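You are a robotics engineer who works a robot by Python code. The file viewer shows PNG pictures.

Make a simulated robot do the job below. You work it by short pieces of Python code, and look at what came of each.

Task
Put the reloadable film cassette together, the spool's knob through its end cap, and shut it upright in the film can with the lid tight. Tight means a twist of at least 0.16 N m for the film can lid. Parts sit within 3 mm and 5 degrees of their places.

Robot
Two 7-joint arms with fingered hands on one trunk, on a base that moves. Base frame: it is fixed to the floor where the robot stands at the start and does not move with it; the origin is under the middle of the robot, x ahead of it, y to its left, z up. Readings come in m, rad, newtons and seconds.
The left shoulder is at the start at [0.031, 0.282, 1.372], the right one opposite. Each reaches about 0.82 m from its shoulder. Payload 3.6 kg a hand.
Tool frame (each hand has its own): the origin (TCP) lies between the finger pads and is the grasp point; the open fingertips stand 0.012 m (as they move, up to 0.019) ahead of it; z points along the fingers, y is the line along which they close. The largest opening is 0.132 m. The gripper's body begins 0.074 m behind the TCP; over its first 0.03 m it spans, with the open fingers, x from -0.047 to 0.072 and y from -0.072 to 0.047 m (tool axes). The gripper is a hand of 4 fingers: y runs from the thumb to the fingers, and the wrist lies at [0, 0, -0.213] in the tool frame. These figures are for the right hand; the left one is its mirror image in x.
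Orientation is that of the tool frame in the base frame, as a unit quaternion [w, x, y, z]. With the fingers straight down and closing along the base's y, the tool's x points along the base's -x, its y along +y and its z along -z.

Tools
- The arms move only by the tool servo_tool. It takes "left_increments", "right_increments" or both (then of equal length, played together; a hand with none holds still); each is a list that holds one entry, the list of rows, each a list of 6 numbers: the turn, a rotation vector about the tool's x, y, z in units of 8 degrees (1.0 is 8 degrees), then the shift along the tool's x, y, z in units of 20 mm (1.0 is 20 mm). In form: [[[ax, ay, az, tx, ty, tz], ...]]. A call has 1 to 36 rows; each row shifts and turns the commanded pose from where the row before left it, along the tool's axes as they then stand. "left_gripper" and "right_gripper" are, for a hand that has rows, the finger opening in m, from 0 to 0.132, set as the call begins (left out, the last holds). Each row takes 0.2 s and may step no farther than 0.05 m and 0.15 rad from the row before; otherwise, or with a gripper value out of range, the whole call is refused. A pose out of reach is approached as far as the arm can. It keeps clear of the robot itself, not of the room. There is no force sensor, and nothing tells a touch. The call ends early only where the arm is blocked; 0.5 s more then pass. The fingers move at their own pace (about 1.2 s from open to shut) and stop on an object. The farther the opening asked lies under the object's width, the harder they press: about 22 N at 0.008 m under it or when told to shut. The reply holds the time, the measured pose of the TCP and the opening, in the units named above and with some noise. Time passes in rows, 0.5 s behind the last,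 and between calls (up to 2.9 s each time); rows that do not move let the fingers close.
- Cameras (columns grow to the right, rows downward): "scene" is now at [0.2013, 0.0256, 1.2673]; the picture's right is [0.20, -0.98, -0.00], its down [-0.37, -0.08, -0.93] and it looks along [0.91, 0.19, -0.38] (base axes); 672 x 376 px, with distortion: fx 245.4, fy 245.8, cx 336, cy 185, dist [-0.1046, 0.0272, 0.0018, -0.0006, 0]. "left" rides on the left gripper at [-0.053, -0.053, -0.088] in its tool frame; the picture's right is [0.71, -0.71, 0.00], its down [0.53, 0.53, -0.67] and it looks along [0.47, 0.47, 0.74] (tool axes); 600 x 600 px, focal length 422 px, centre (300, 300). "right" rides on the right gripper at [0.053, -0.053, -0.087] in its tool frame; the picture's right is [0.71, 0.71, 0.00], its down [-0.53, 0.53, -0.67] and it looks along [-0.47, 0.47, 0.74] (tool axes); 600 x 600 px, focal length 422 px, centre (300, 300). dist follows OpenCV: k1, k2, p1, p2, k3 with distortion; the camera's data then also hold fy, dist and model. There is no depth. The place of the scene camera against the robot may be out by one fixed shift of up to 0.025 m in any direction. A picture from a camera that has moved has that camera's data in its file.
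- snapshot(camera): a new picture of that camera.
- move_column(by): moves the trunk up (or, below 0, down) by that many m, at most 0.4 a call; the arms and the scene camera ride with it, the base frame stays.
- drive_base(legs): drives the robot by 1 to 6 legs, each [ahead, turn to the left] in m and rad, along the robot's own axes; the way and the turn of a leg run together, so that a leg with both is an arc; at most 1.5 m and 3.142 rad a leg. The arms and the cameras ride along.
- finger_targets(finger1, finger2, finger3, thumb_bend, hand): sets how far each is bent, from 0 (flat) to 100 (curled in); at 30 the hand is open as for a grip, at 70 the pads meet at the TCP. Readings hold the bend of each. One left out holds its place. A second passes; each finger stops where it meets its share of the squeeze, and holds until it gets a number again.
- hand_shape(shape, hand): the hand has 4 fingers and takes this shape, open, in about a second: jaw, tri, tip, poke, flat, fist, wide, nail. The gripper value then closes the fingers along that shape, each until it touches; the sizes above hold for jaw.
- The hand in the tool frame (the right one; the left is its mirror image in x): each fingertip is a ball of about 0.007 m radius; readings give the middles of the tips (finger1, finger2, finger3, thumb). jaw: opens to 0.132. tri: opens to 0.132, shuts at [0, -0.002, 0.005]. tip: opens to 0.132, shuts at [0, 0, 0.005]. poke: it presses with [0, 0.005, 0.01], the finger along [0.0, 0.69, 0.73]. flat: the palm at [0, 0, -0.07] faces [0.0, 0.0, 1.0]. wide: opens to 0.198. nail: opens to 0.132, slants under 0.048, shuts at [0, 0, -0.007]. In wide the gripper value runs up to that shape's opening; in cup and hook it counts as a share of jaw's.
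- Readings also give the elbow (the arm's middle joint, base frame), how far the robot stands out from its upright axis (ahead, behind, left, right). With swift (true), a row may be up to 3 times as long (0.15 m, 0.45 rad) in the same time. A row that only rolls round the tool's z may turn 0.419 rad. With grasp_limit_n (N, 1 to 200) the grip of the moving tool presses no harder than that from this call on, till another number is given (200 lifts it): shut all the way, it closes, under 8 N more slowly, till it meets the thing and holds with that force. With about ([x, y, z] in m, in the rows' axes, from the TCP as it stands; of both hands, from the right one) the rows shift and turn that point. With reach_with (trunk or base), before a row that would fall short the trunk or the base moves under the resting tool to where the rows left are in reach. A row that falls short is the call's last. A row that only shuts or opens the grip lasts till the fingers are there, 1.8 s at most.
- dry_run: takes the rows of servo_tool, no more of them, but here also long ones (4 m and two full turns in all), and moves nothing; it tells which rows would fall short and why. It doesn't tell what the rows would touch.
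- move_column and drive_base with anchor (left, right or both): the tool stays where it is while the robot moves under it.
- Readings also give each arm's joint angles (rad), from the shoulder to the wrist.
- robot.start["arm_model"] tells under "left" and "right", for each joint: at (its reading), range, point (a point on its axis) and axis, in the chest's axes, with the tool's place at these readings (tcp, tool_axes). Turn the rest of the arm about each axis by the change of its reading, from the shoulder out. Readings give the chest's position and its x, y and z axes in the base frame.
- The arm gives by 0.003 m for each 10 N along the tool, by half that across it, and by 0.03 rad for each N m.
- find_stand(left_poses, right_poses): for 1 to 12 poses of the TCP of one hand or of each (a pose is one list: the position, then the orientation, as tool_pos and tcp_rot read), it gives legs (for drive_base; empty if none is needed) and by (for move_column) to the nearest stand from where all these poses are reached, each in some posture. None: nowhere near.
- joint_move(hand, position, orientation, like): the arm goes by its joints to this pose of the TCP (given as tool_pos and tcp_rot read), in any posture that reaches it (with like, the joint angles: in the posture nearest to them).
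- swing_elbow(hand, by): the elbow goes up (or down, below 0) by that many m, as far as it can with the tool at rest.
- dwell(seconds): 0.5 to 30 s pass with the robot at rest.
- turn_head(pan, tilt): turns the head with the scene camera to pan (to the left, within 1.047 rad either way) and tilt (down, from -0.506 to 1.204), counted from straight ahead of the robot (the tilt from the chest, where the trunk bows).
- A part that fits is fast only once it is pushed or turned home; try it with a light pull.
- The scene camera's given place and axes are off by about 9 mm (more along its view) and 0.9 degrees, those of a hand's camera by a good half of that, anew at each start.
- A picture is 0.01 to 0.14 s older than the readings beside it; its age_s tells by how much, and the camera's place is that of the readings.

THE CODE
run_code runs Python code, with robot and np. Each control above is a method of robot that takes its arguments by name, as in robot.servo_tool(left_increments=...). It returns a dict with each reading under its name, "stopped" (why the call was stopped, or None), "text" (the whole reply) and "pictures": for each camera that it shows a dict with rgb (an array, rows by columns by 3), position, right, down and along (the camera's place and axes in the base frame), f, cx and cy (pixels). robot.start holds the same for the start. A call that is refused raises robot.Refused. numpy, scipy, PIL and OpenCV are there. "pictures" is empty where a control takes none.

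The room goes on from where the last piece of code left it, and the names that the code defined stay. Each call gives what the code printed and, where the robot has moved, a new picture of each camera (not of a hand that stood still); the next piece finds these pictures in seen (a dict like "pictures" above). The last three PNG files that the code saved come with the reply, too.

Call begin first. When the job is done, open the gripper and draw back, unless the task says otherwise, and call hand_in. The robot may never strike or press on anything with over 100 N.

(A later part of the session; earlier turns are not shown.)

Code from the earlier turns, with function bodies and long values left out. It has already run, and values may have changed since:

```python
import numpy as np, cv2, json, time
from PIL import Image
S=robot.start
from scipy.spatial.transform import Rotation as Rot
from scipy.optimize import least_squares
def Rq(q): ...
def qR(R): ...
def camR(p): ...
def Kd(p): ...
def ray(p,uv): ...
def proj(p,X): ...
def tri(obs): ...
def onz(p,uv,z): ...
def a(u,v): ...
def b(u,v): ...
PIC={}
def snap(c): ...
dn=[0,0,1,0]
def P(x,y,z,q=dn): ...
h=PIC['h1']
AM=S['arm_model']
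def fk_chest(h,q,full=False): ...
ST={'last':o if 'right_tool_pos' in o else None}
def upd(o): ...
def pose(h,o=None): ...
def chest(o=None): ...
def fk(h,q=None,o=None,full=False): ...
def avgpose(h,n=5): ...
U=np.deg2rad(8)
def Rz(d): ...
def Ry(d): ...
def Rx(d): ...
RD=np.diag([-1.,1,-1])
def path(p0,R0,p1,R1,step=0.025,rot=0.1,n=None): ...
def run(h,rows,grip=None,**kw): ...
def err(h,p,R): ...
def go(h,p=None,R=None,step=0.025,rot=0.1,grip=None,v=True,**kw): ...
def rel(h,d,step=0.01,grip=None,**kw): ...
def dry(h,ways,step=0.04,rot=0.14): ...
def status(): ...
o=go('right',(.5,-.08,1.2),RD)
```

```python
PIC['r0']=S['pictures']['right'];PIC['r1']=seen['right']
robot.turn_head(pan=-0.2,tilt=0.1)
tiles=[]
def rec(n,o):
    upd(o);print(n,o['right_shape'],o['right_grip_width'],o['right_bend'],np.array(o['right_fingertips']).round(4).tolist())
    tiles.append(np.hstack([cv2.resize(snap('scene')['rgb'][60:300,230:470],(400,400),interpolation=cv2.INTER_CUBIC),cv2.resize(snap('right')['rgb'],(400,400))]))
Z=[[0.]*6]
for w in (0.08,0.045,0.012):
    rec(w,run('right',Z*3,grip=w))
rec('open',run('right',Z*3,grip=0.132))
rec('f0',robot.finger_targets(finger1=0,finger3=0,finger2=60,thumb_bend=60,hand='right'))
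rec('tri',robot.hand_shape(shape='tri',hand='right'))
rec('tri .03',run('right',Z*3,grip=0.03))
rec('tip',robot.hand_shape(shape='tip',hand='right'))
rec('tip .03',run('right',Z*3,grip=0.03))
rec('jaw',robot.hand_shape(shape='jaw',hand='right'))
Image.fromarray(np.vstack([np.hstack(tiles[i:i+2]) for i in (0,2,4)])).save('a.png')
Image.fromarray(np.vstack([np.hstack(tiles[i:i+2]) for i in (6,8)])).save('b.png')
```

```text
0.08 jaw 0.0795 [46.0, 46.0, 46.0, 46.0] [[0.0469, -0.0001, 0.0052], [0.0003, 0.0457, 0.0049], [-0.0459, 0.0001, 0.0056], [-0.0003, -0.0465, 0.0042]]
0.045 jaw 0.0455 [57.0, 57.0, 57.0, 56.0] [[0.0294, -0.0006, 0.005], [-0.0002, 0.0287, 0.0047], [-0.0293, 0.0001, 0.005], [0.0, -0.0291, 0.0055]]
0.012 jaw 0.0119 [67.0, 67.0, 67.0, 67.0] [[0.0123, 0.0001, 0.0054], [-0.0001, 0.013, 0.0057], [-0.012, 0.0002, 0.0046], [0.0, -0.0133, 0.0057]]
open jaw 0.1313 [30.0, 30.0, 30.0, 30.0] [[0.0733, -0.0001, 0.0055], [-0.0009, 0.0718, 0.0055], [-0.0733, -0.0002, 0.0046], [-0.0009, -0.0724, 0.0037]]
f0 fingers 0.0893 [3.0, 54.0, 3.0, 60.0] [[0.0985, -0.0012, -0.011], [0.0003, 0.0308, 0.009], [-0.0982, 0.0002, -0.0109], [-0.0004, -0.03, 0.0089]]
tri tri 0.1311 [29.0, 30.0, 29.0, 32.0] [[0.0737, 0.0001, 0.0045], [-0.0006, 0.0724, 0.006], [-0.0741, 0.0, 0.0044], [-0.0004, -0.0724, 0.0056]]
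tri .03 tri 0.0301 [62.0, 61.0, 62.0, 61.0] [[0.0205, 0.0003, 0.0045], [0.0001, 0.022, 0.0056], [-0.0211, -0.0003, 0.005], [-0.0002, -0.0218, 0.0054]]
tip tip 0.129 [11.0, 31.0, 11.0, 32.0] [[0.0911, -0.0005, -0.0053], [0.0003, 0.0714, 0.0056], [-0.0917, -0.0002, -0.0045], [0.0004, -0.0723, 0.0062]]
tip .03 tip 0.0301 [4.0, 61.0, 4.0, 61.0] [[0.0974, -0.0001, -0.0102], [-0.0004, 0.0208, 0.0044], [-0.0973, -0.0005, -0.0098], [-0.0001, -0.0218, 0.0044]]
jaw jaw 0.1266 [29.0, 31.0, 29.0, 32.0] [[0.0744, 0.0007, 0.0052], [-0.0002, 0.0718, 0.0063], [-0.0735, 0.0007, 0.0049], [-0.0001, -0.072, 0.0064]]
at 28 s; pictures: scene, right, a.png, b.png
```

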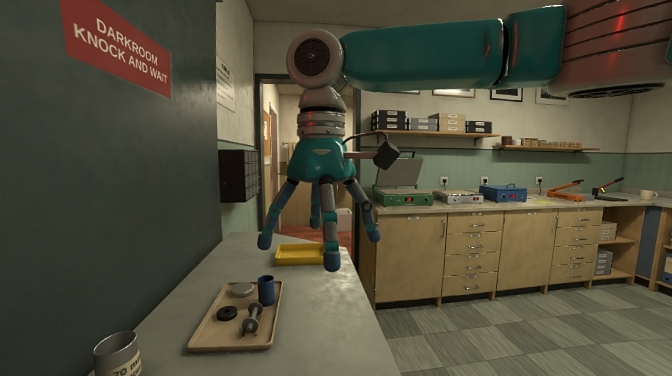

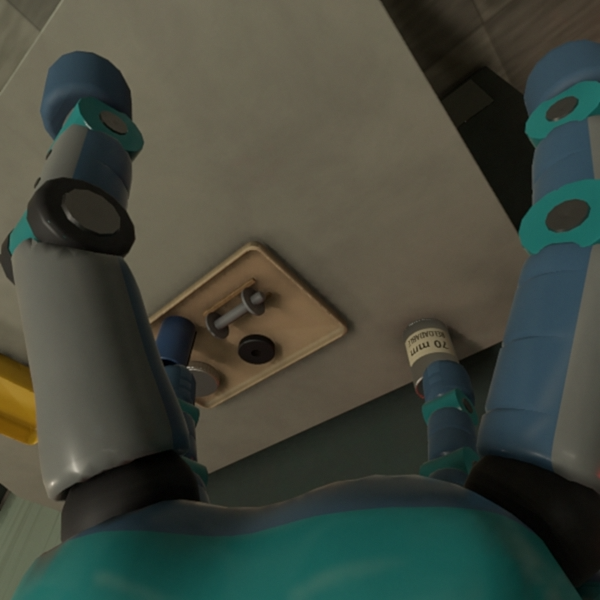

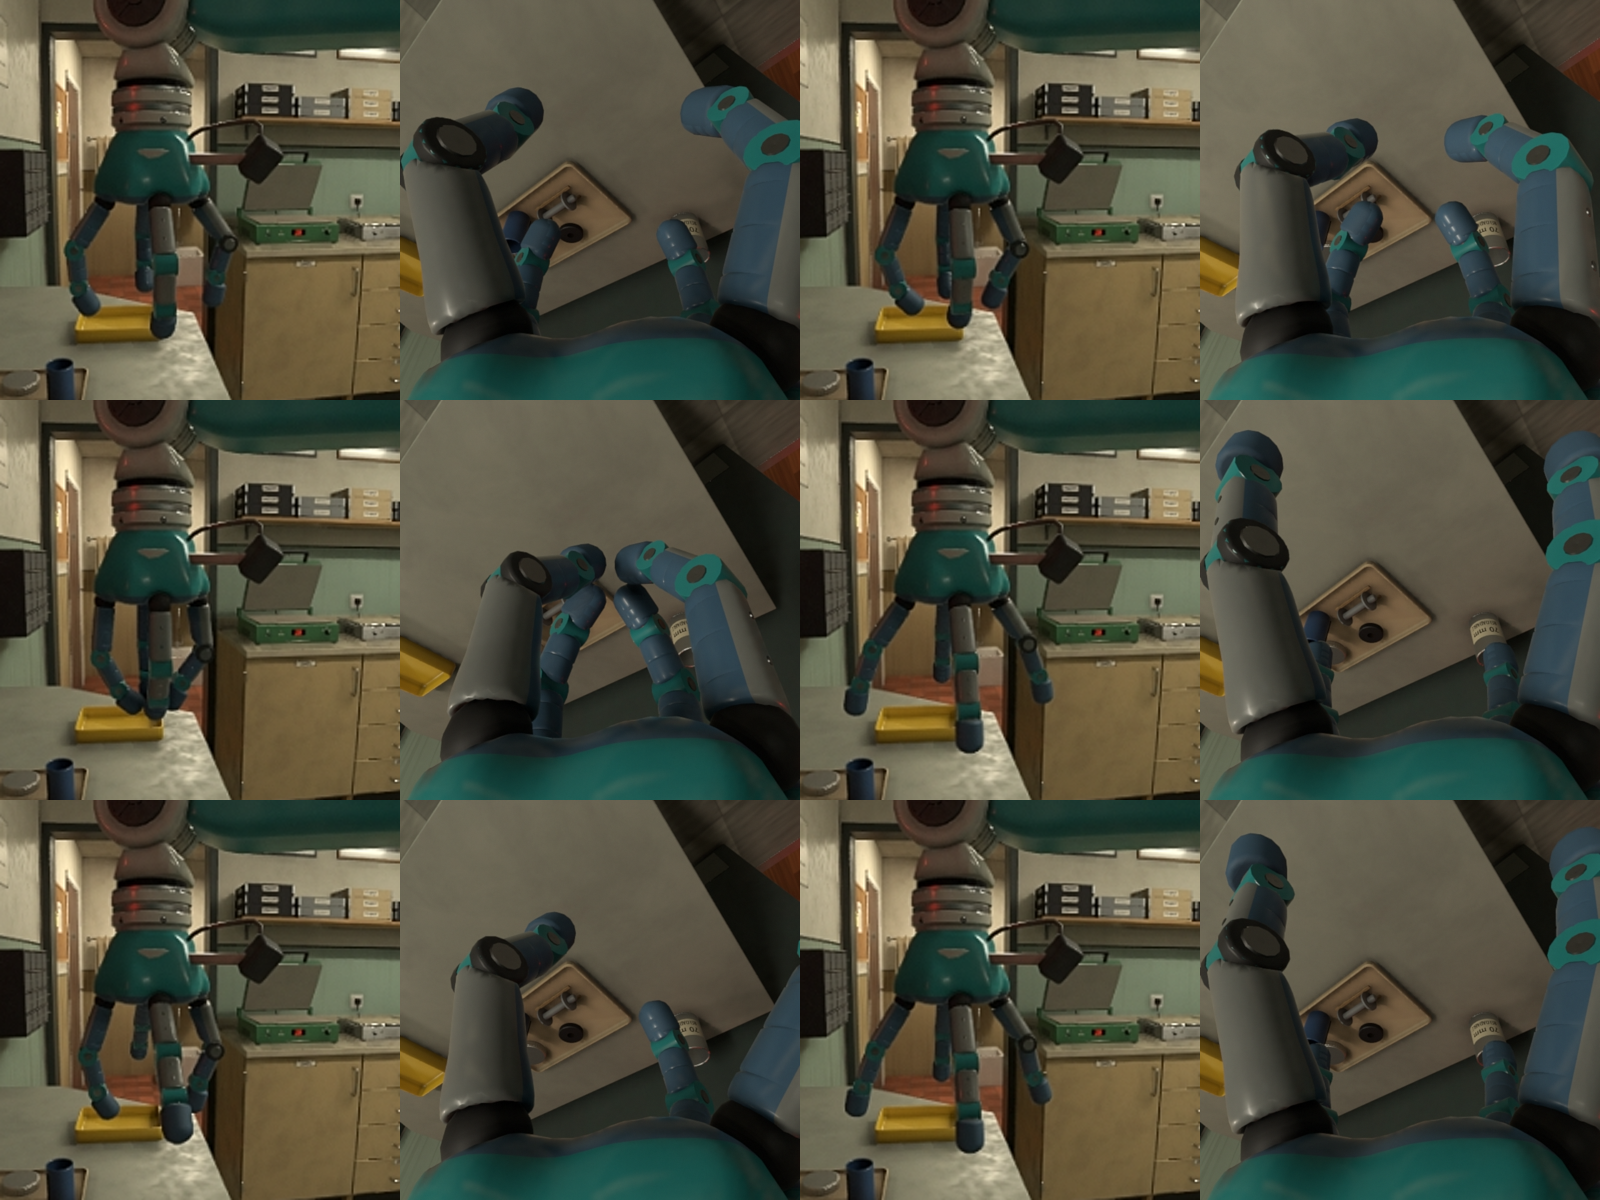

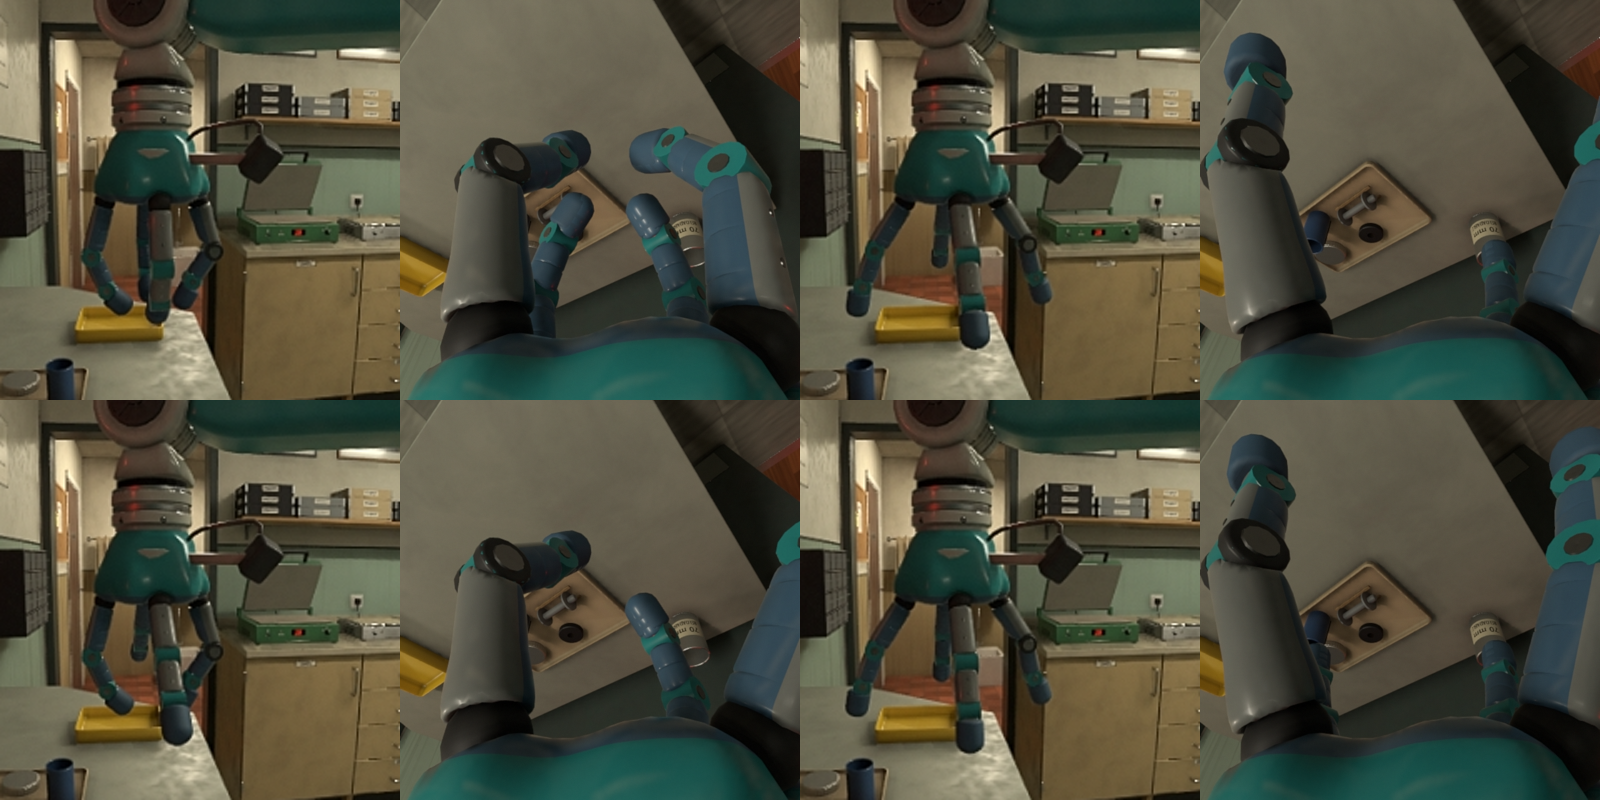

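```python
def chest_of(x,y,th,z):
    Rc=Rz(th);return np.array([x,y,0])+Rc@np.array([0.0036,-0.0008,0])+[0,0,z],Rc
def ik(h,p,R,q0=None,ch=None,wq=0.01,elbow=None):
    c,Rc=ch or chest();pc=Rc.T@(np.array(p)-c);Rt=Rc.T@R
    rg=np.array(AM[h]['range']);q0=np.clip(np.array(ST['last'][h+'_joint angles'] if q0 is None else q0),rg[:,0]+.021,rg[:,1]-.021)
    def f(q):
        a_,B,pts,_=fk_chest(h,q,True)
        e=[(a_-pc)*10,Rot.from_matrix(B.T@Rt).as_rotvec()*3,(q-q0)*wq]
        if elbow is not None: e.append((Rc@pts[3]+c-elbow)*.1)
        return np.concatenate(e)
    s_=least_squares(f,q0,bounds=(rg[:,0]+.02,rg[:,1]-.02))
    a_,B,pts,_=fk_chest(h,s_.x,True)
    return s_.x,np.linalg.norm(a_-pc),np.rad2deg(Rot.from_matrix(B.T@Rt).magnitude()),Rc@pts[3]+c
def Rzx(z,x):
    z=np.array(z,float);z/=np.linalg.norm(z);x=np.array(x,float);x=x-z*(x@z);x/=np.linalg.norm(x)
    return np.array([x,np.cross(z,x),z]).T
status()
for p,R in [((.27,.22,.95),RD),((.22,.25,.85),RD),((.36,.2,1.12),Ry(-70)@RD),((.38,.22,1.1),Ry(-60)@RD)]:
    print(p,R[:,2],ik('left',p,R,elbow=np.array([0,.3,1.05])))
for st in [(0.14,0.0,65,1.27),(0.14,0.0,75,1.27),(0.15,0.03,70,1.25),(0.16,0.0,80,1.27)]:
    print(st)
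    for p in [(.88,.13,.92),(.88,.13,1.05),(.85,.04,1.1),(.617,.275,1.0),(.617,.275,1.15),(.53,0,.92),(.53,-.1,1.1)]:
        q,e,er,el=ik('right',p,Rz(st[2]-60)@RD,ch=chest_of(*st));print('  ',p,q.round(2),round(e*1000,1),round(er,1),el)
```

```text
left [0.2944, 0.1976, 0.9878] [-0.001, 0.0, 1.0, 0.001] w 0.132 jaw [30.0, 30.0, 30.0, 30.0] q [0.559, 0.78, -0.997, 2.203, -2.25, 1.705, -0.265] elbow [0.1971, 0.4677, 1.1822]
right [0.4973, -0.0803, 1.2031] [-0.001, 0.001, 1.0, 0.0] w 0.1266 jaw [29.0, 31.0, 29.0, 32.0] q [1.587, 0.576, -1.311, 1.389, 1.67, -1.562, -0.442] elbow [0.3488, -0.3296, 1.4184]
base [-0.0019, 0.0, 0.001] chest [0.0018, -0.0008, 1.3669] out [0.58, 0.255, 0.539, 0.392] t 28.4
(0.27, 0.22, 0.95) [ 0.  0. -1.] (array([-0.0016,  0.3593, -0.4801,  2.1838, -2.7945,  1.9871, -0.9178]), np.float64(7.365141647809427e-06), np.float64(0.001024374570417767), array([0.046 , 0.3789, 1.0715]))
(0.22, 0.25, 0.85) [ 0.  0. -1.] (array([-0.1886,  0.4901, -0.5751,  2.0226, -2.8423,  1.5845, -0.9351]), np.float64(1.0015577804865587e-05), np.float64(0.0016818596876429714), array([-0.0171,  0.4143,  1.0869]))
(0.36, 0.2, 1.12) [ 0.9397  0.     -0.342 ] (array([ 1.7828,  0.2102, -2.5456,  2.4933, -2.829 ,  1.9871,  1.511 ]), np.float64(0.006683250472203136), np.float64(0.9040444559233266), array([0.3478, 0.2201, 1.4182]))
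(0.38, 0.22, 1.1) [ 0.866  0.    -0.5  ] (array([ 1.8482,  0.3331, -2.5456,  2.4816, -2.8423,  1.7107,  1.4287]), np.float64(0.01110199381195424), np.float64(2.5268783540998103), array([0.3471, 0.2501, 1.4506]))
(0.14, 0.0, 65, 1.27)
   (0.88, 0.13, 0.92) [ 0.93  1.39 -1.41  1.15  1.81 -1.08 -0.63] 0.0 0.0 [ 0.7239 -0.0762  1.2628]
   (0.88, 0.13, 1.05) [ 1.18  1.57 -1.44  1.29  1.84 -1.31 -0.59] 0.0 0.0 [ 0.7203 -0.1022  1.3286]
   (0.85, 0.04, 1.1) [ 1.32  1.91 -1.58  1.62  1.88 -1.32 -0.59] 0.0 0.0 [ 0.6892 -0.1926  1.3744]
   (0.617, 0.275, 1.0) [ 1.24  1.18 -1.39  1.81  1.54 -1.31  0.36] 0.0 0.0 [0.7103 0.0115 1.2879]
   (0.617, 0.275, 1.15) [ 1.52  1.29 -1.32  1.81  1.8  -1.56  0.32] 0.0 0.0 [ 0.7051 -0.0007  1.3593]
   (0.53, 0, 0.92) [ 1.52  1.42 -2.55  2.49  0.68 -0.72  1.09] 27.2 2.9 [ 0.7182 -0.0583  1.3411]
   (0.53, -0.1, 1.1) [-1.13  1.2   1.23  2.49  1.87 -1.73 -0.17] 74.7 9.6 [ 0.579  -0.3685  1.2806]
(0.14, 0.0, 75, 1.27)
   (0.88, 0.13, 0.92) [ 0.85  1.66 -1.6   1.33  2.   -0.88 -0.84] 0.0 0.0 [ 0.7333 -0.0485  1.3072]
   (0.88, 0.13, 1.05) [ 1.19  1.88 -1.66  1.45  1.96 -1.17 -0.8 ] 0.0 0.0 [ 0.7185 -0.0877  1.3643]
   (0.85, 0.04, 1.1) [ 1.39  2.21 -1.76  1.72  1.89 -1.29 -0.83] 0.0 0.0 [ 0.6774 -0.1807  1.3852]
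   (0.617, 0.275, 1.0) [ 1.2   1.48 -1.46  2.01  1.55 -1.2   0.26] 0.0 0.0 [0.7264 0.0282 1.3172]
   (0.617, 0.275, 1.15) [ 1.48  1.6  -1.34  2.01  1.84 -1.51  0.2 ] 0.0 0.0 [0.7196 0.0045 1.3721]
   (0.53, 0, 0.92) [ 1.3   1.7  -2.55  2.49  0.51 -0.65  0.89] 45.5 4.7 [ 0.7291 -0.0512  1.3356]
   (0.53, -0.1, 1.1) [ 0.12  2.55 -1.7   2.49  2.84 -0.27 -1.86] 112.9 12.5 [ 0.6066 -0.1248  1.5119]
(0.15, 0.03, 70, 1.25)
   (0.88, 0.13, 0.92) [ 0.94  1.66 -1.59  1.4   1.92 -0.94 -0.7 ] 0.0 0.0 [ 0.7369 -0.0625  1.2948]
   (0.88, 0.13, 1.05) [ 1.24  1.85 -1.59  1.5   1.91 -1.25 -0.68] 0.0 0.0 [ 0.7212 -0.0977  1.3446]
   (0.85, 0.04, 1.1) [ 1.41  2.17 -1.68  1.74  1.88 -1.36 -0.73] 0.0 0.0 [ 0.6769 -0.1859  1.3653]
   (0.617, 0.275, 1.0) [ 1.24  1.43 -1.42  2.06  1.57 -1.27  0.37] 0.0 0.0 [0.734  0.0246 1.2987]
   (0.617, 0.275, 1.15) [ 1.54  1.53 -1.31  2.03  1.87 -1.56  0.3 ] 0.0 0.0 [0.725  0.0065 1.3568]
   (0.53, 0, 0.92) [ 1.39  1.76 -2.55  2.49  0.73 -0.65  0.7 ] 58.9 6.5 [ 0.728  -0.0854  1.3265]
   (0.53, -0.1, 1.1) [ 1.15  2.55 -1.57  2.49  1.98 -1.31 -0.46] 115.7 15.6 [ 0.5888 -0.2537  1.4069]
(0.16, 0.0, 80, 1.27)
   (0.88, 0.13, 0.92) [ 0.89  1.81 -1.78  1.49  2.06 -0.74 -0.9 ] 0.0 0.0 [ 0.751  -0.0309  1.3359]
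   (0.88, 0.13, 1.05) [ 1.27  2.05 -1.8   1.6   1.94 -1.12 -0.85] 0.0 0.0 [ 0.7299 -0.0883  1.3794]
   (0.85, 0.04, 1.1) [ 1.42  2.4  -1.81  1.83  1.85 -1.29 -0.89] 0.0 0.0 [ 0.6812 -0.1842  1.3837]
   (0.617, 0.275, 1.0) [ 1.19  1.59 -1.5   2.14  1.53 -1.15  0.28] 0.0 0.0 [0.7477 0.0454 1.3311]
   (0.617, 0.275, 1.15) [ 1.48  1.73 -1.36  2.14  1.86 -1.49  0.19] 0.0 0.0 [0.7406 0.0138 1.3791]
   (0.53, 0, 0.92) [ 1.12  1.69 -2.55  2.49  0.22 -0.61  1.07] 61.5 5.9 [ 0.7538 -0.0078  1.3214]
   (0.53, -0.1, 1.1) [ 0.26  2.55 -2.04  2.49  2.84 -0.25 -2.11] 120.9 13.6 [ 0.63   -0.1138  1.5068]
at 28 s; pictures: none, as the robot has not moved
```

```python
upd(robot.turn_head(pan=0.0,tilt=1.2));PIC['h3']=snap('scene')
upd(robot.turn_head(pan=0.7,tilt=1.2));PIC['h4']=snap('scene')
run('left',Z*3,grip=0.03)
o=go('left',(0.27,0.22,0.96),RD)
o=upd(robot.swing_elbow(hand='left',by=-0.1));status()
upd(robot.turn_head(pan=0.9,tilt=0.3));PIC['h5']=snap('scene')
PIC['l1']=snap('left')
for n in('h3','h4','h5'):
    Image.fromarray(PIC[n]['rgb']).resize((1344,752),Image.LANCZOS).save(n+'.png')
```

```text
left at [0.2719 0.2191 0.9605] err mm [-1.9  0.9 -0.5] deg [-0.11 -0.11  0.  ] w 0.03
left [0.2706, 0.2196, 0.9599] [-0.003, -0.001, 1.0, -0.001] w 0.03 jaw [61.0, 61.0, 61.0, 61.0] q [0.056, 0.433, -0.527, 2.21, -2.697, 1.991, -0.808] elbow [0.0641, 0.3978, 1.0805]
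right [0.4968, -0.0806, 1.2034] [-0.001, 0.001, 1.0, 0.0] w 0.1319 jaw [30.0, 30.0, 30.0, 30.0] q [1.587, 0.576, -1.311, 1.389, 1.67, -1.562, -0.442] elbow [0.3478, -0.3268, 1.4195]
base [-0.0019, 0.0, 0.001] chest [0.0013, -0.0012, 1.3671] out [0.578, 0.255, 0.471, 0.393] t 37.2
at 39 s; pictures: scene, right, left, h3.png, h4.png, h5.png
```

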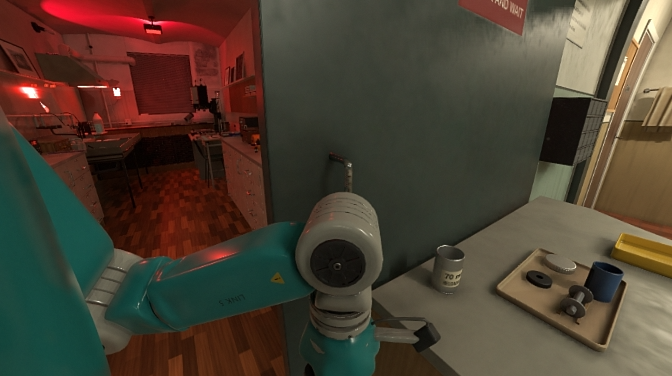

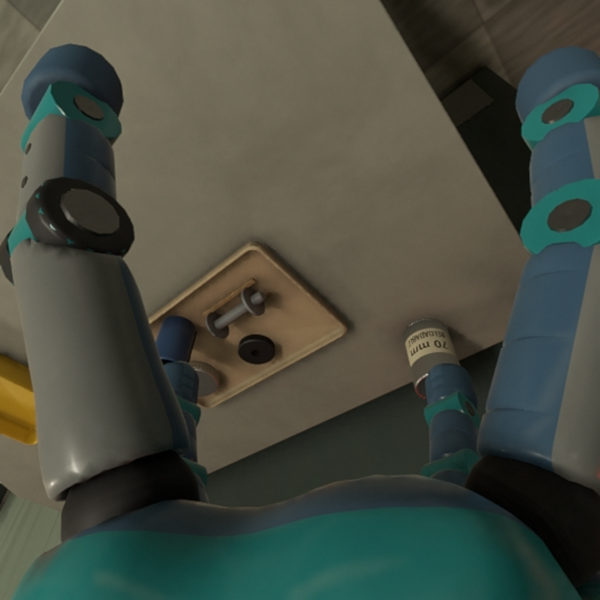

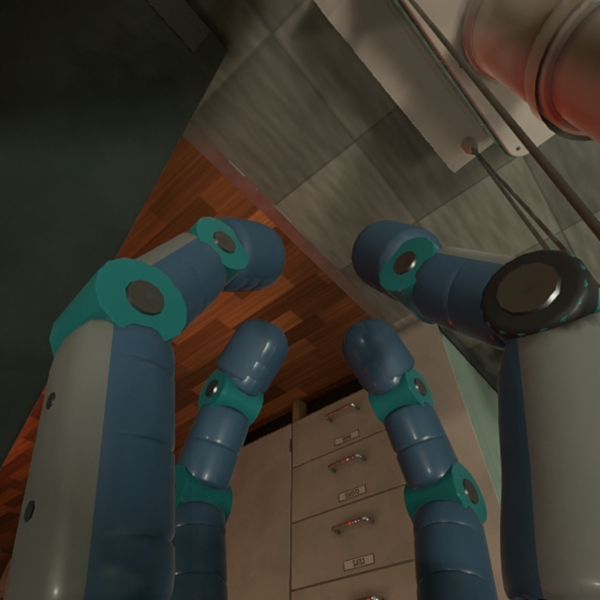

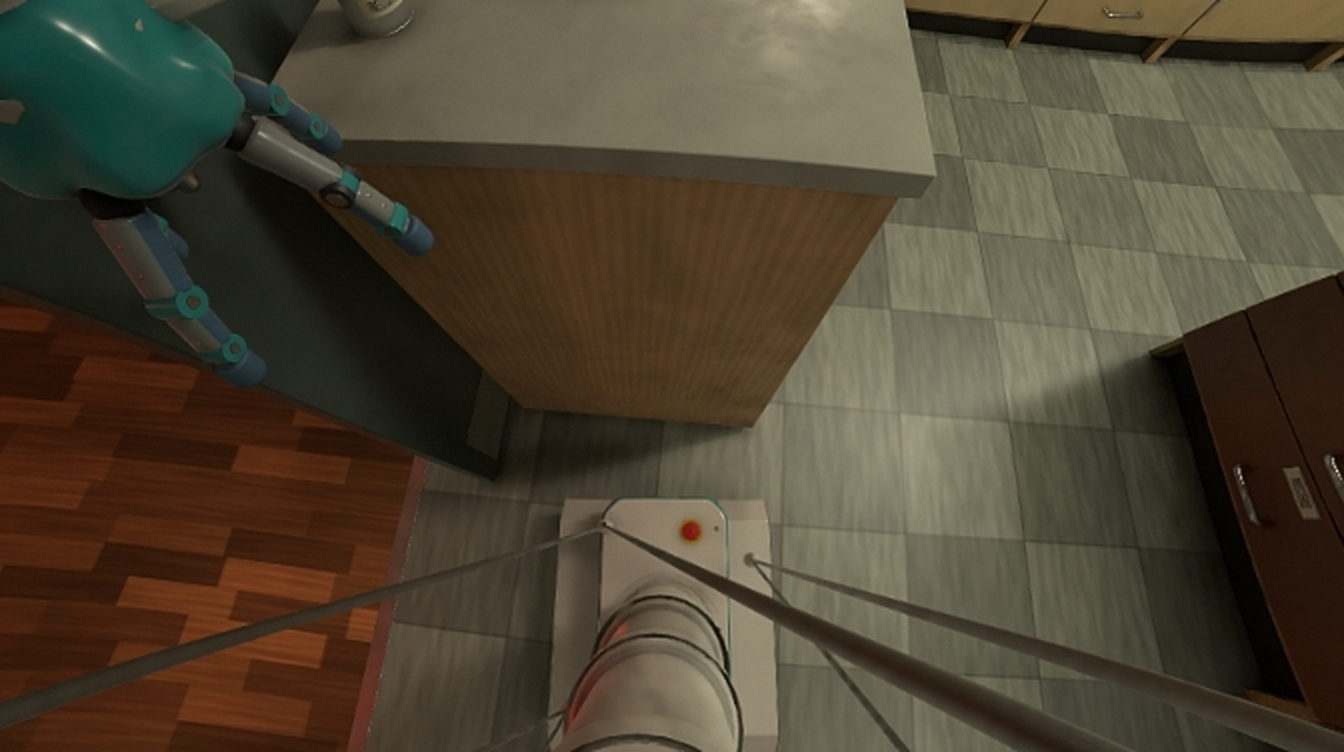

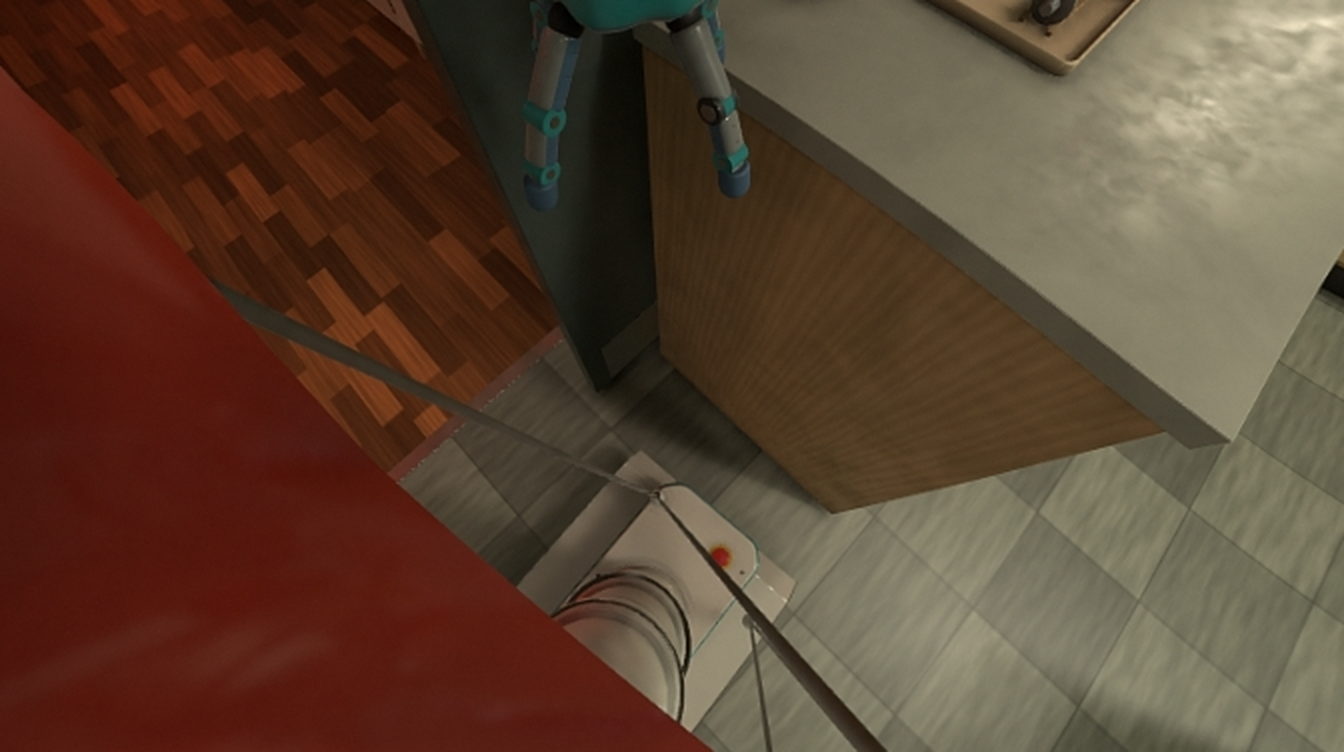

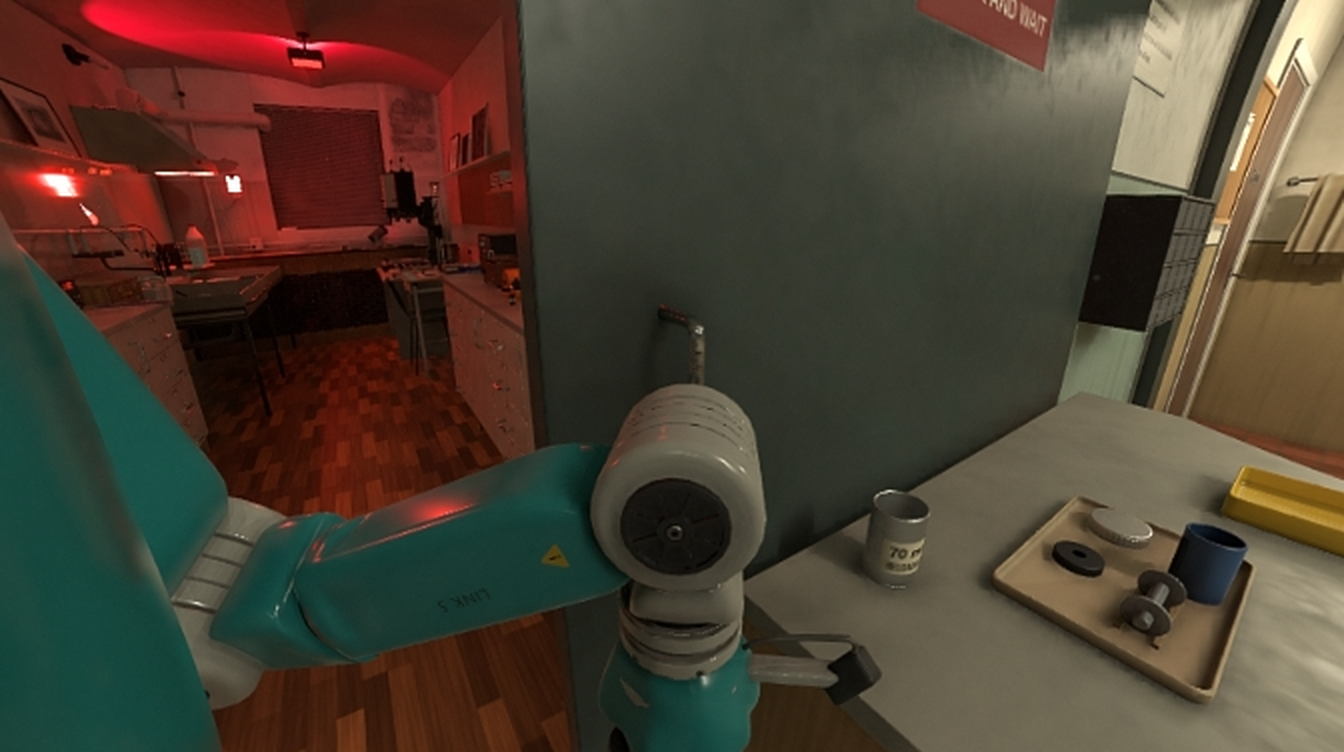

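```python
h=PIC['h3']
for uv in [(565,500),(765,502),(752,427),(522,407),(495,478),(935,177)]:
    uv=(uv[0]/2,uv[1]/2);print(uv,onz(h,uv,0),onz(h,uv,.1),onz(h,uv,.2),onz(h,uv,.905))
tgt=(0.30,-0.52,1.18)
dry('right',[(tgt,Rz(-60)@RD)])
o=go('right',tgt,Rz(-60)@RD);status()
```

```text
(282.5, 250.0) [0.2745 0.2534 0.    ] [0.2636 0.2319 0.1   ] [0.2527 0.2105 0.2   ] [0.1759 0.0595 0.905 ]
(382.5, 251.0) [ 0.2707 -0.2196  0.    ] [ 0.2601 -0.201   0.1   ] [ 0.2495 -0.1824  0.2   ] [ 0.175  -0.0514  0.905 ]
(376.0, 213.5) [ 0.4529 -0.1981  0.    ] [ 0.4269 -0.1814  0.1   ] [ 0.401  -0.1646  0.2   ] [ 0.2177 -0.0464  0.905 ]
(261.0, 203.5) [0.5034 0.3805 0.    ] [0.4731 0.3483 0.1   ] [0.4429 0.3162 0.2   ] [0.2296 0.0893 0.905 ]
(247.5, 239.0) [0.3242 0.4283 0.    ] [0.3091 0.3921 0.1   ] [0.294  0.3559 0.2   ] [0.1875 0.1005 0.905 ]
(467.5, 88.5) [ 1.2733 -0.8474  0.    ] [ 1.1779 -0.7757  0.1   ] [ 1.0825 -0.704   0.2   ] [ 0.4101 -0.1986  0.905 ]
every row is in reach
right fingertips at the last pose, as now bent (base frame): [[0.266, -0.457, 1.173], [0.366, -0.482, 1.172], [0.339, -0.581, 1.173], [0.239, -0.556, 1.173]]
right at [ 0.3036 -0.5202  1.1789] err mm [-3.6  0.2  1.1] deg [-0.18  0.37 -0.25] w 0.1319
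left [0.2706, 0.2206, 0.9608] [-0.001, 0.0, 1.0, 0.0] w 0.03 jaw [61.0, 61.0, 61.0, 61.0] q [0.058, 0.433, -0.529, 2.211, -2.7, 1.995, -0.808] elbow [0.062, 0.3997, 1.0815]
right [0.3036, -0.5202, 1.1789] [0.002, 0.498, 0.867, 0.003] w 0.1319 jaw [30.0, 30.0, 30.0, 30.0] q [1.168, 1.995, -1.403, 2.07, 1.796, -1.232, -0.223] elbow [0.0319, -0.5771, 1.4848]
base [-0.0019, 0.0, 0.001] chest [0.0004, 0.0003, 1.3666] out [0.376, 0.253, 0.472, 0.645] t 43.3
at 43 s; pictures: scene, right
```

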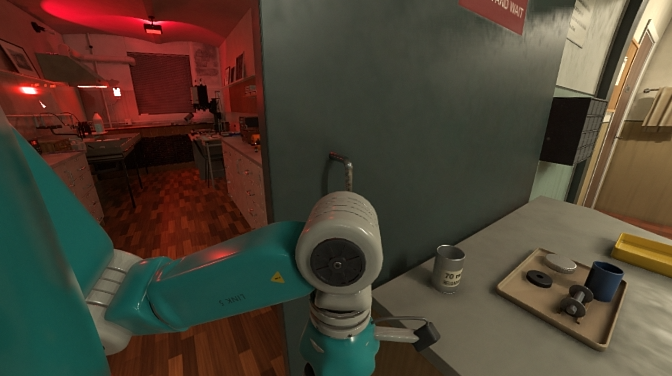

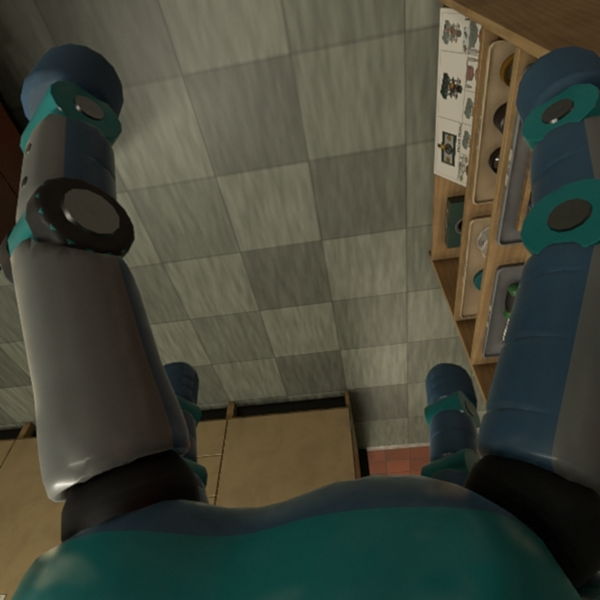

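```python
upd(robot.turn_head(pan=0.0,tilt=1.0))
o=upd(robot.drive_base(legs=[[0.10,0.0]]));status()
PIC['h6']=snap('scene');Image.fromarray(PIC['h6']['rgb']).resize((1344,752),Image.LANCZOS).save('a.png')
```

```text
left [0.3721, 0.2203, 0.9599] [-0.001, 0.0, 1.0, 0.0] w 0.03 jaw [61.0, 61.0, 61.0, 61.0] q [0.058, 0.433, -0.529, 2.211, -2.7, 1.993, -0.808] elbow [0.1611, 0.3976, 1.0813]
right [0.4014, -0.5201, 1.1782] [0.001, 0.498, 0.867, 0.003] w 0.1319 jaw [30.0, 30.0, 30.0, 30.0] q [1.164, 1.993, -1.403, 2.07, 1.794, -1.23, -0.223] elbow [0.1277, -0.5769, 1.4817]
base [0.1003, -0.0011, -0.005] chest [0.1007, -0.0002, 1.3679] out [0.376, 0.26, 0.472, 0.645] t 46.6
at 47 s; pictures: scene, right, left, a.png
```

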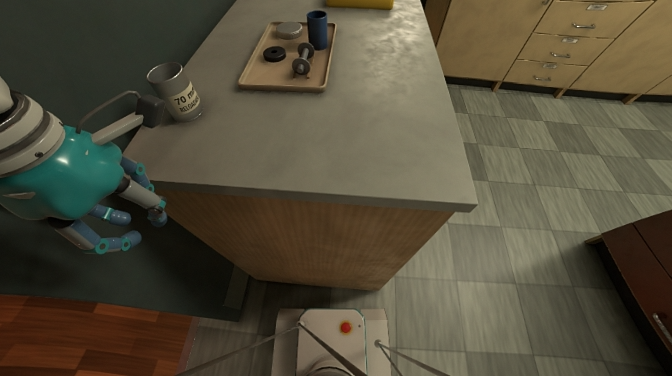

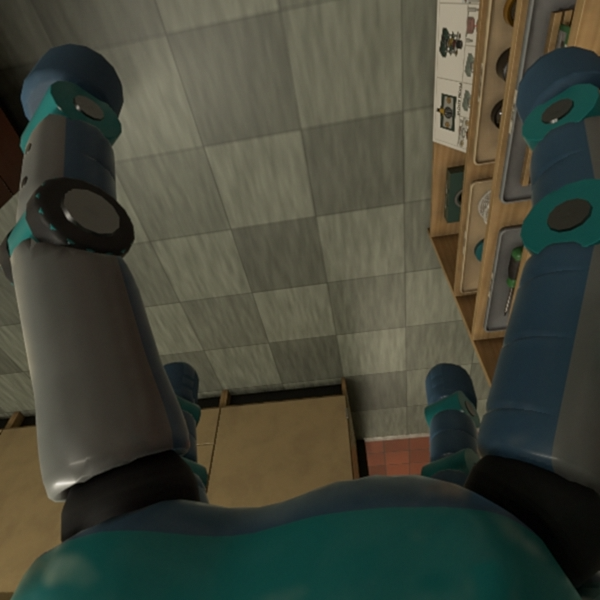

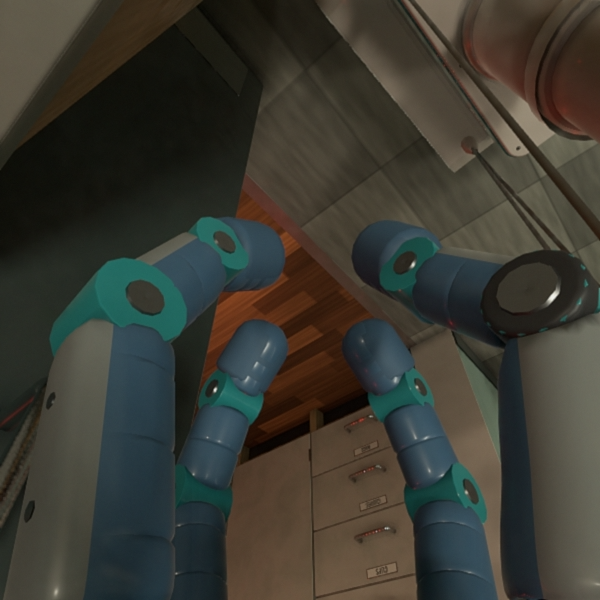

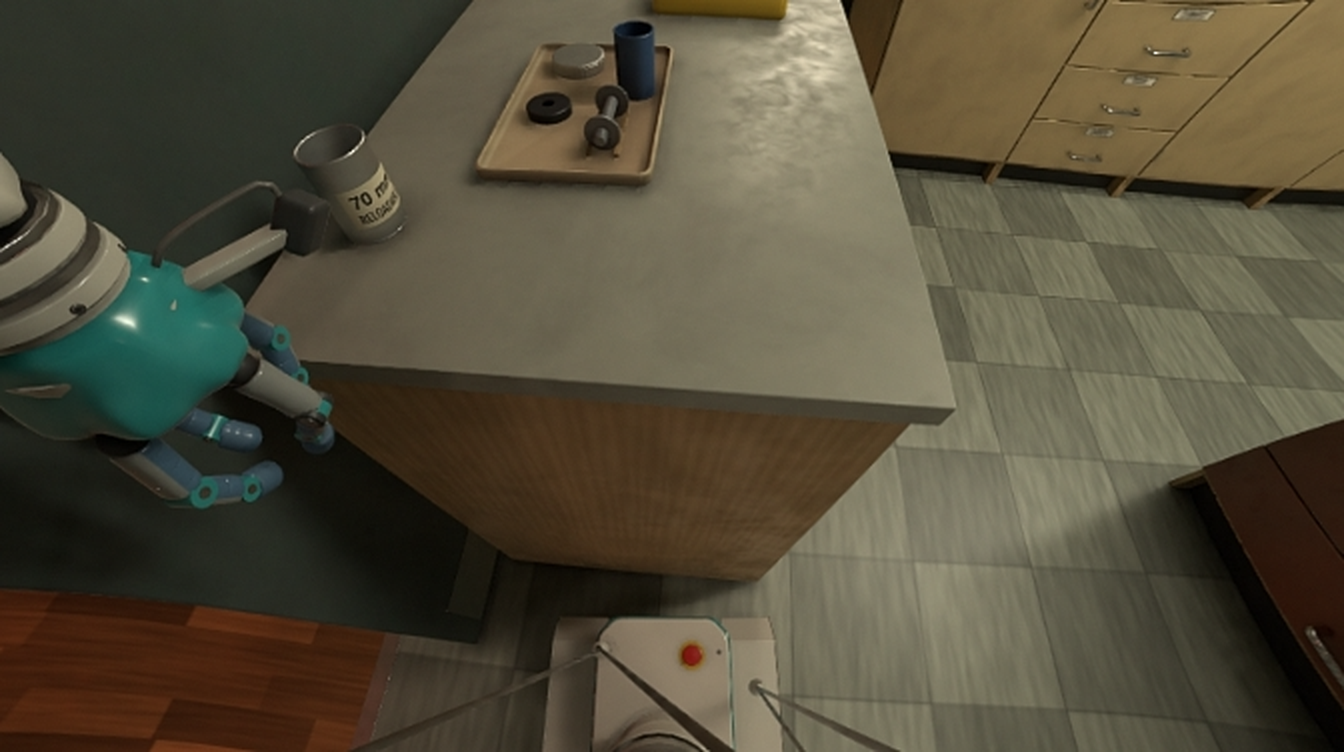

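```python
o=upd(robot.drive_base(legs=[[0.0,0.35]]));status()
PIC['h7']=snap('scene');Image.fromarray(PIC['h7']['rgb']).resize((1344,752),Image.LANCZOS).save('a.png')
```

```text
left [0.2783, 0.2893, 0.9591] [-0.001, -0.176, 0.984, 0.0] w 0.03 jaw [61.0, 61.0, 61.0, 61.0] q [0.058, 0.435, -0.531, 2.211, -2.7, 1.991, -0.806] elbow [0.0209, 0.3869, 1.0844]
right [0.5645, -0.3931, 1.1771] [0.0, 0.337, 0.941, 0.004] w 0.1319 jaw [30.0, 30.0, 30.0, 30.0] q [1.161, 1.991, -1.403, 2.07, 1.792, -1.229, -0.223] elbow [0.3306, -0.5408, 1.4765]
base [0.1029, -0.0133, 0.349] chest [0.1012, -0.0095, 1.3666] out [0.376, 0.259, 0.472, 0.645] t 48.7
at 49 s; pictures: scene, right, left, a.png
```

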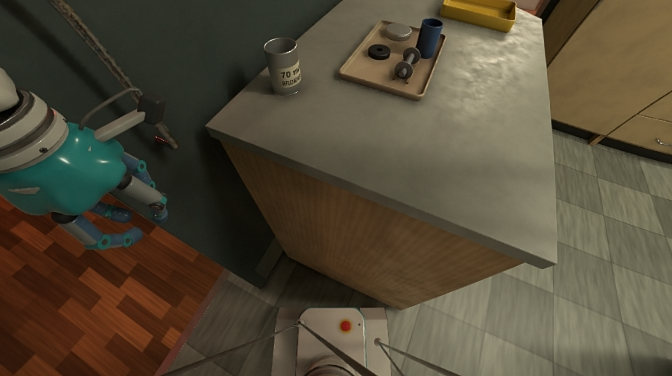

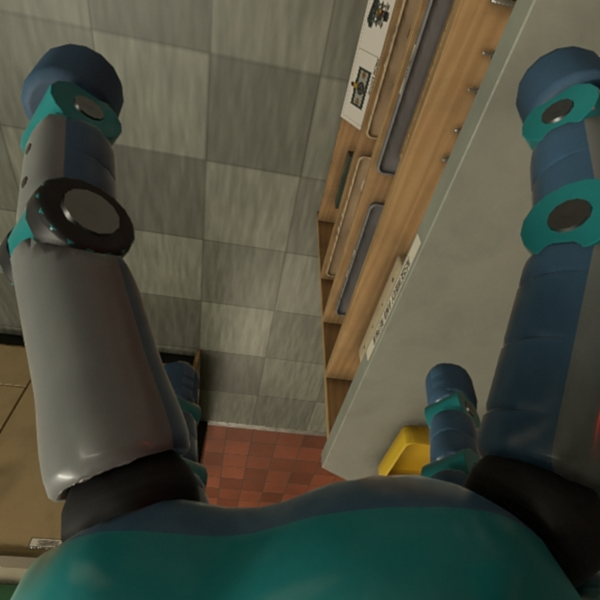

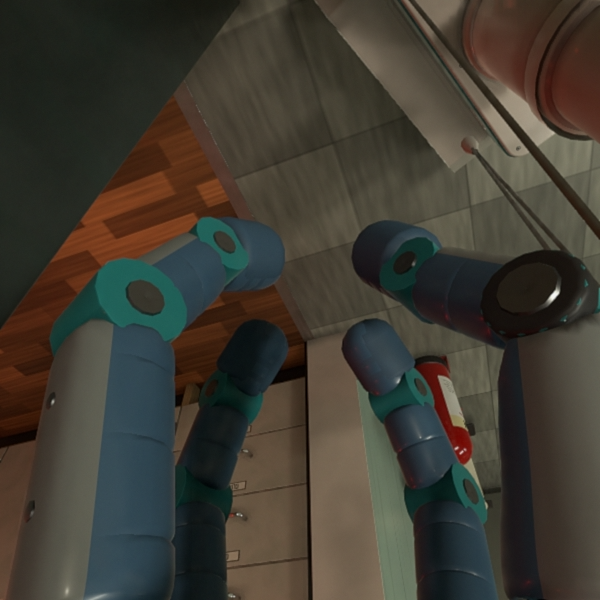

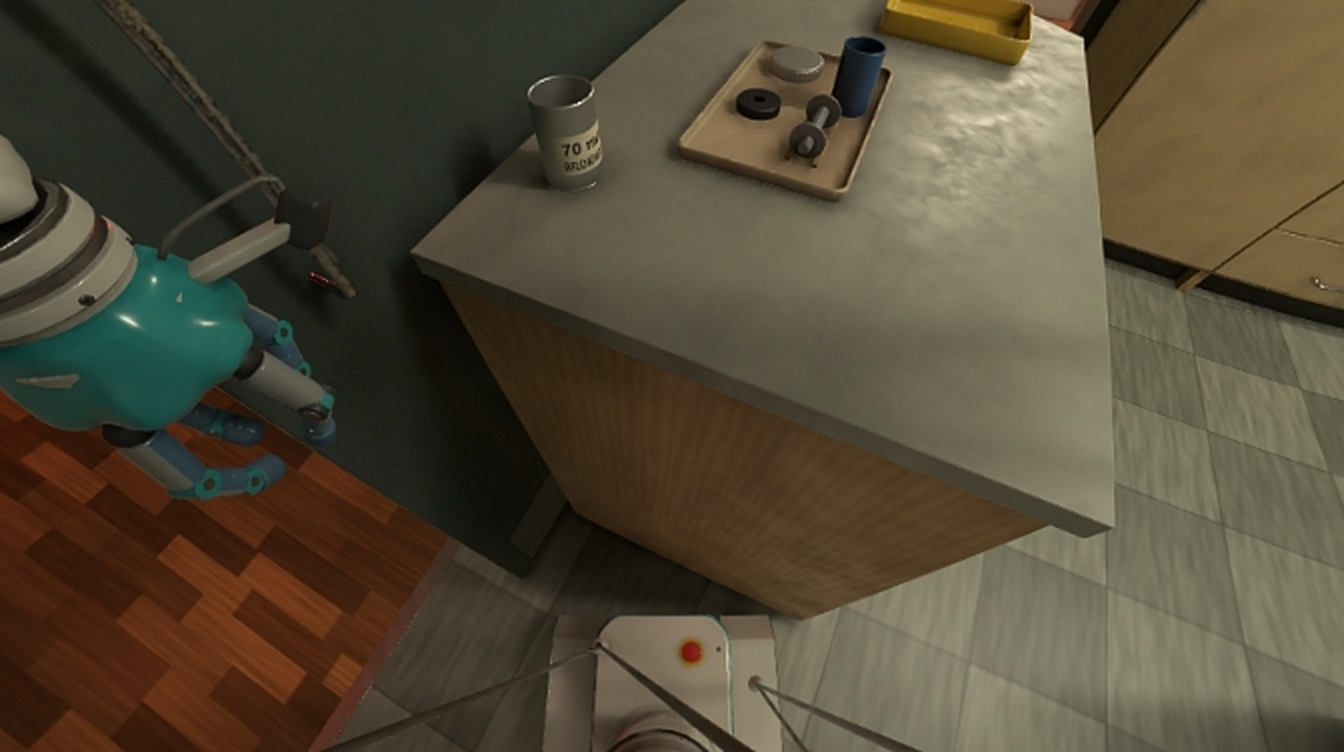

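```python
o=upd(robot.drive_base(legs=[[0.0,0.45]]));status()
PIC['h8']=snap('scene');Image.fromarray(PIC['h8']['rgb']).resize((1344,752),Image.LANCZOS).save('a.png')
if not o['stopped']:
    o=upd(robot.drive_base(legs=[[0.0,0.40]]));status()
upd(robot.turn_head(pan=-0.95,tilt=0.6))
```

```text
left [0.1403, 0.328, 0.959] [-0.001, -0.389, 0.921, -0.001] w 0.03 jaw [61.0, 61.0, 61.0, 61.0] q [0.056, 0.435, -0.531, 2.21, -2.7, 1.99, -0.806] elbow [-0.1307, 0.3067, 1.0826]
right [0.6933, -0.1644, 1.1767] [0.0, 0.12, 0.993, 0.002] w 0.1319 jaw [30.0, 30.0, 30.0, 30.0] q [1.159, 1.991, -1.401, 2.07, 1.792, -1.227, -0.222] elbow [0.5411, -0.3978, 1.4792]
base [0.1095, -0.0177, 0.795] chest [0.1098, -0.0178, 1.3667] out [0.376, 0.259, 0.473, 0.645] t 51.1
left [0.0204, 0.3133, 0.9587] [0.0, -0.557, 0.83, 0.001] w 0.03 jaw [61.0, 61.0, 61.0, 61.0] q [0.058, 0.436, -0.532, 2.208, -2.7, 1.988, -0.806] elbow [-0.2277, 0.1933, 1.0821]
right [0.7166, 0.0645, 1.1763] [0.0, -0.07, 0.998, 0.003] w 0.1319 jaw [30.0, 30.0, 30.0, 30.0] q [1.159, 1.991, -1.401, 2.072, 1.791, -1.227, -0.22] elbow [0.6692, -0.2063, 1.4787]
base [0.1191, -0.0186, 1.181] chest [0.1219, -0.0197, 1.3667] out [0.376, 0.256, 0.473, 0.645] t 52.8
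at 54 s; pictures: scene, right, left, a.png
```

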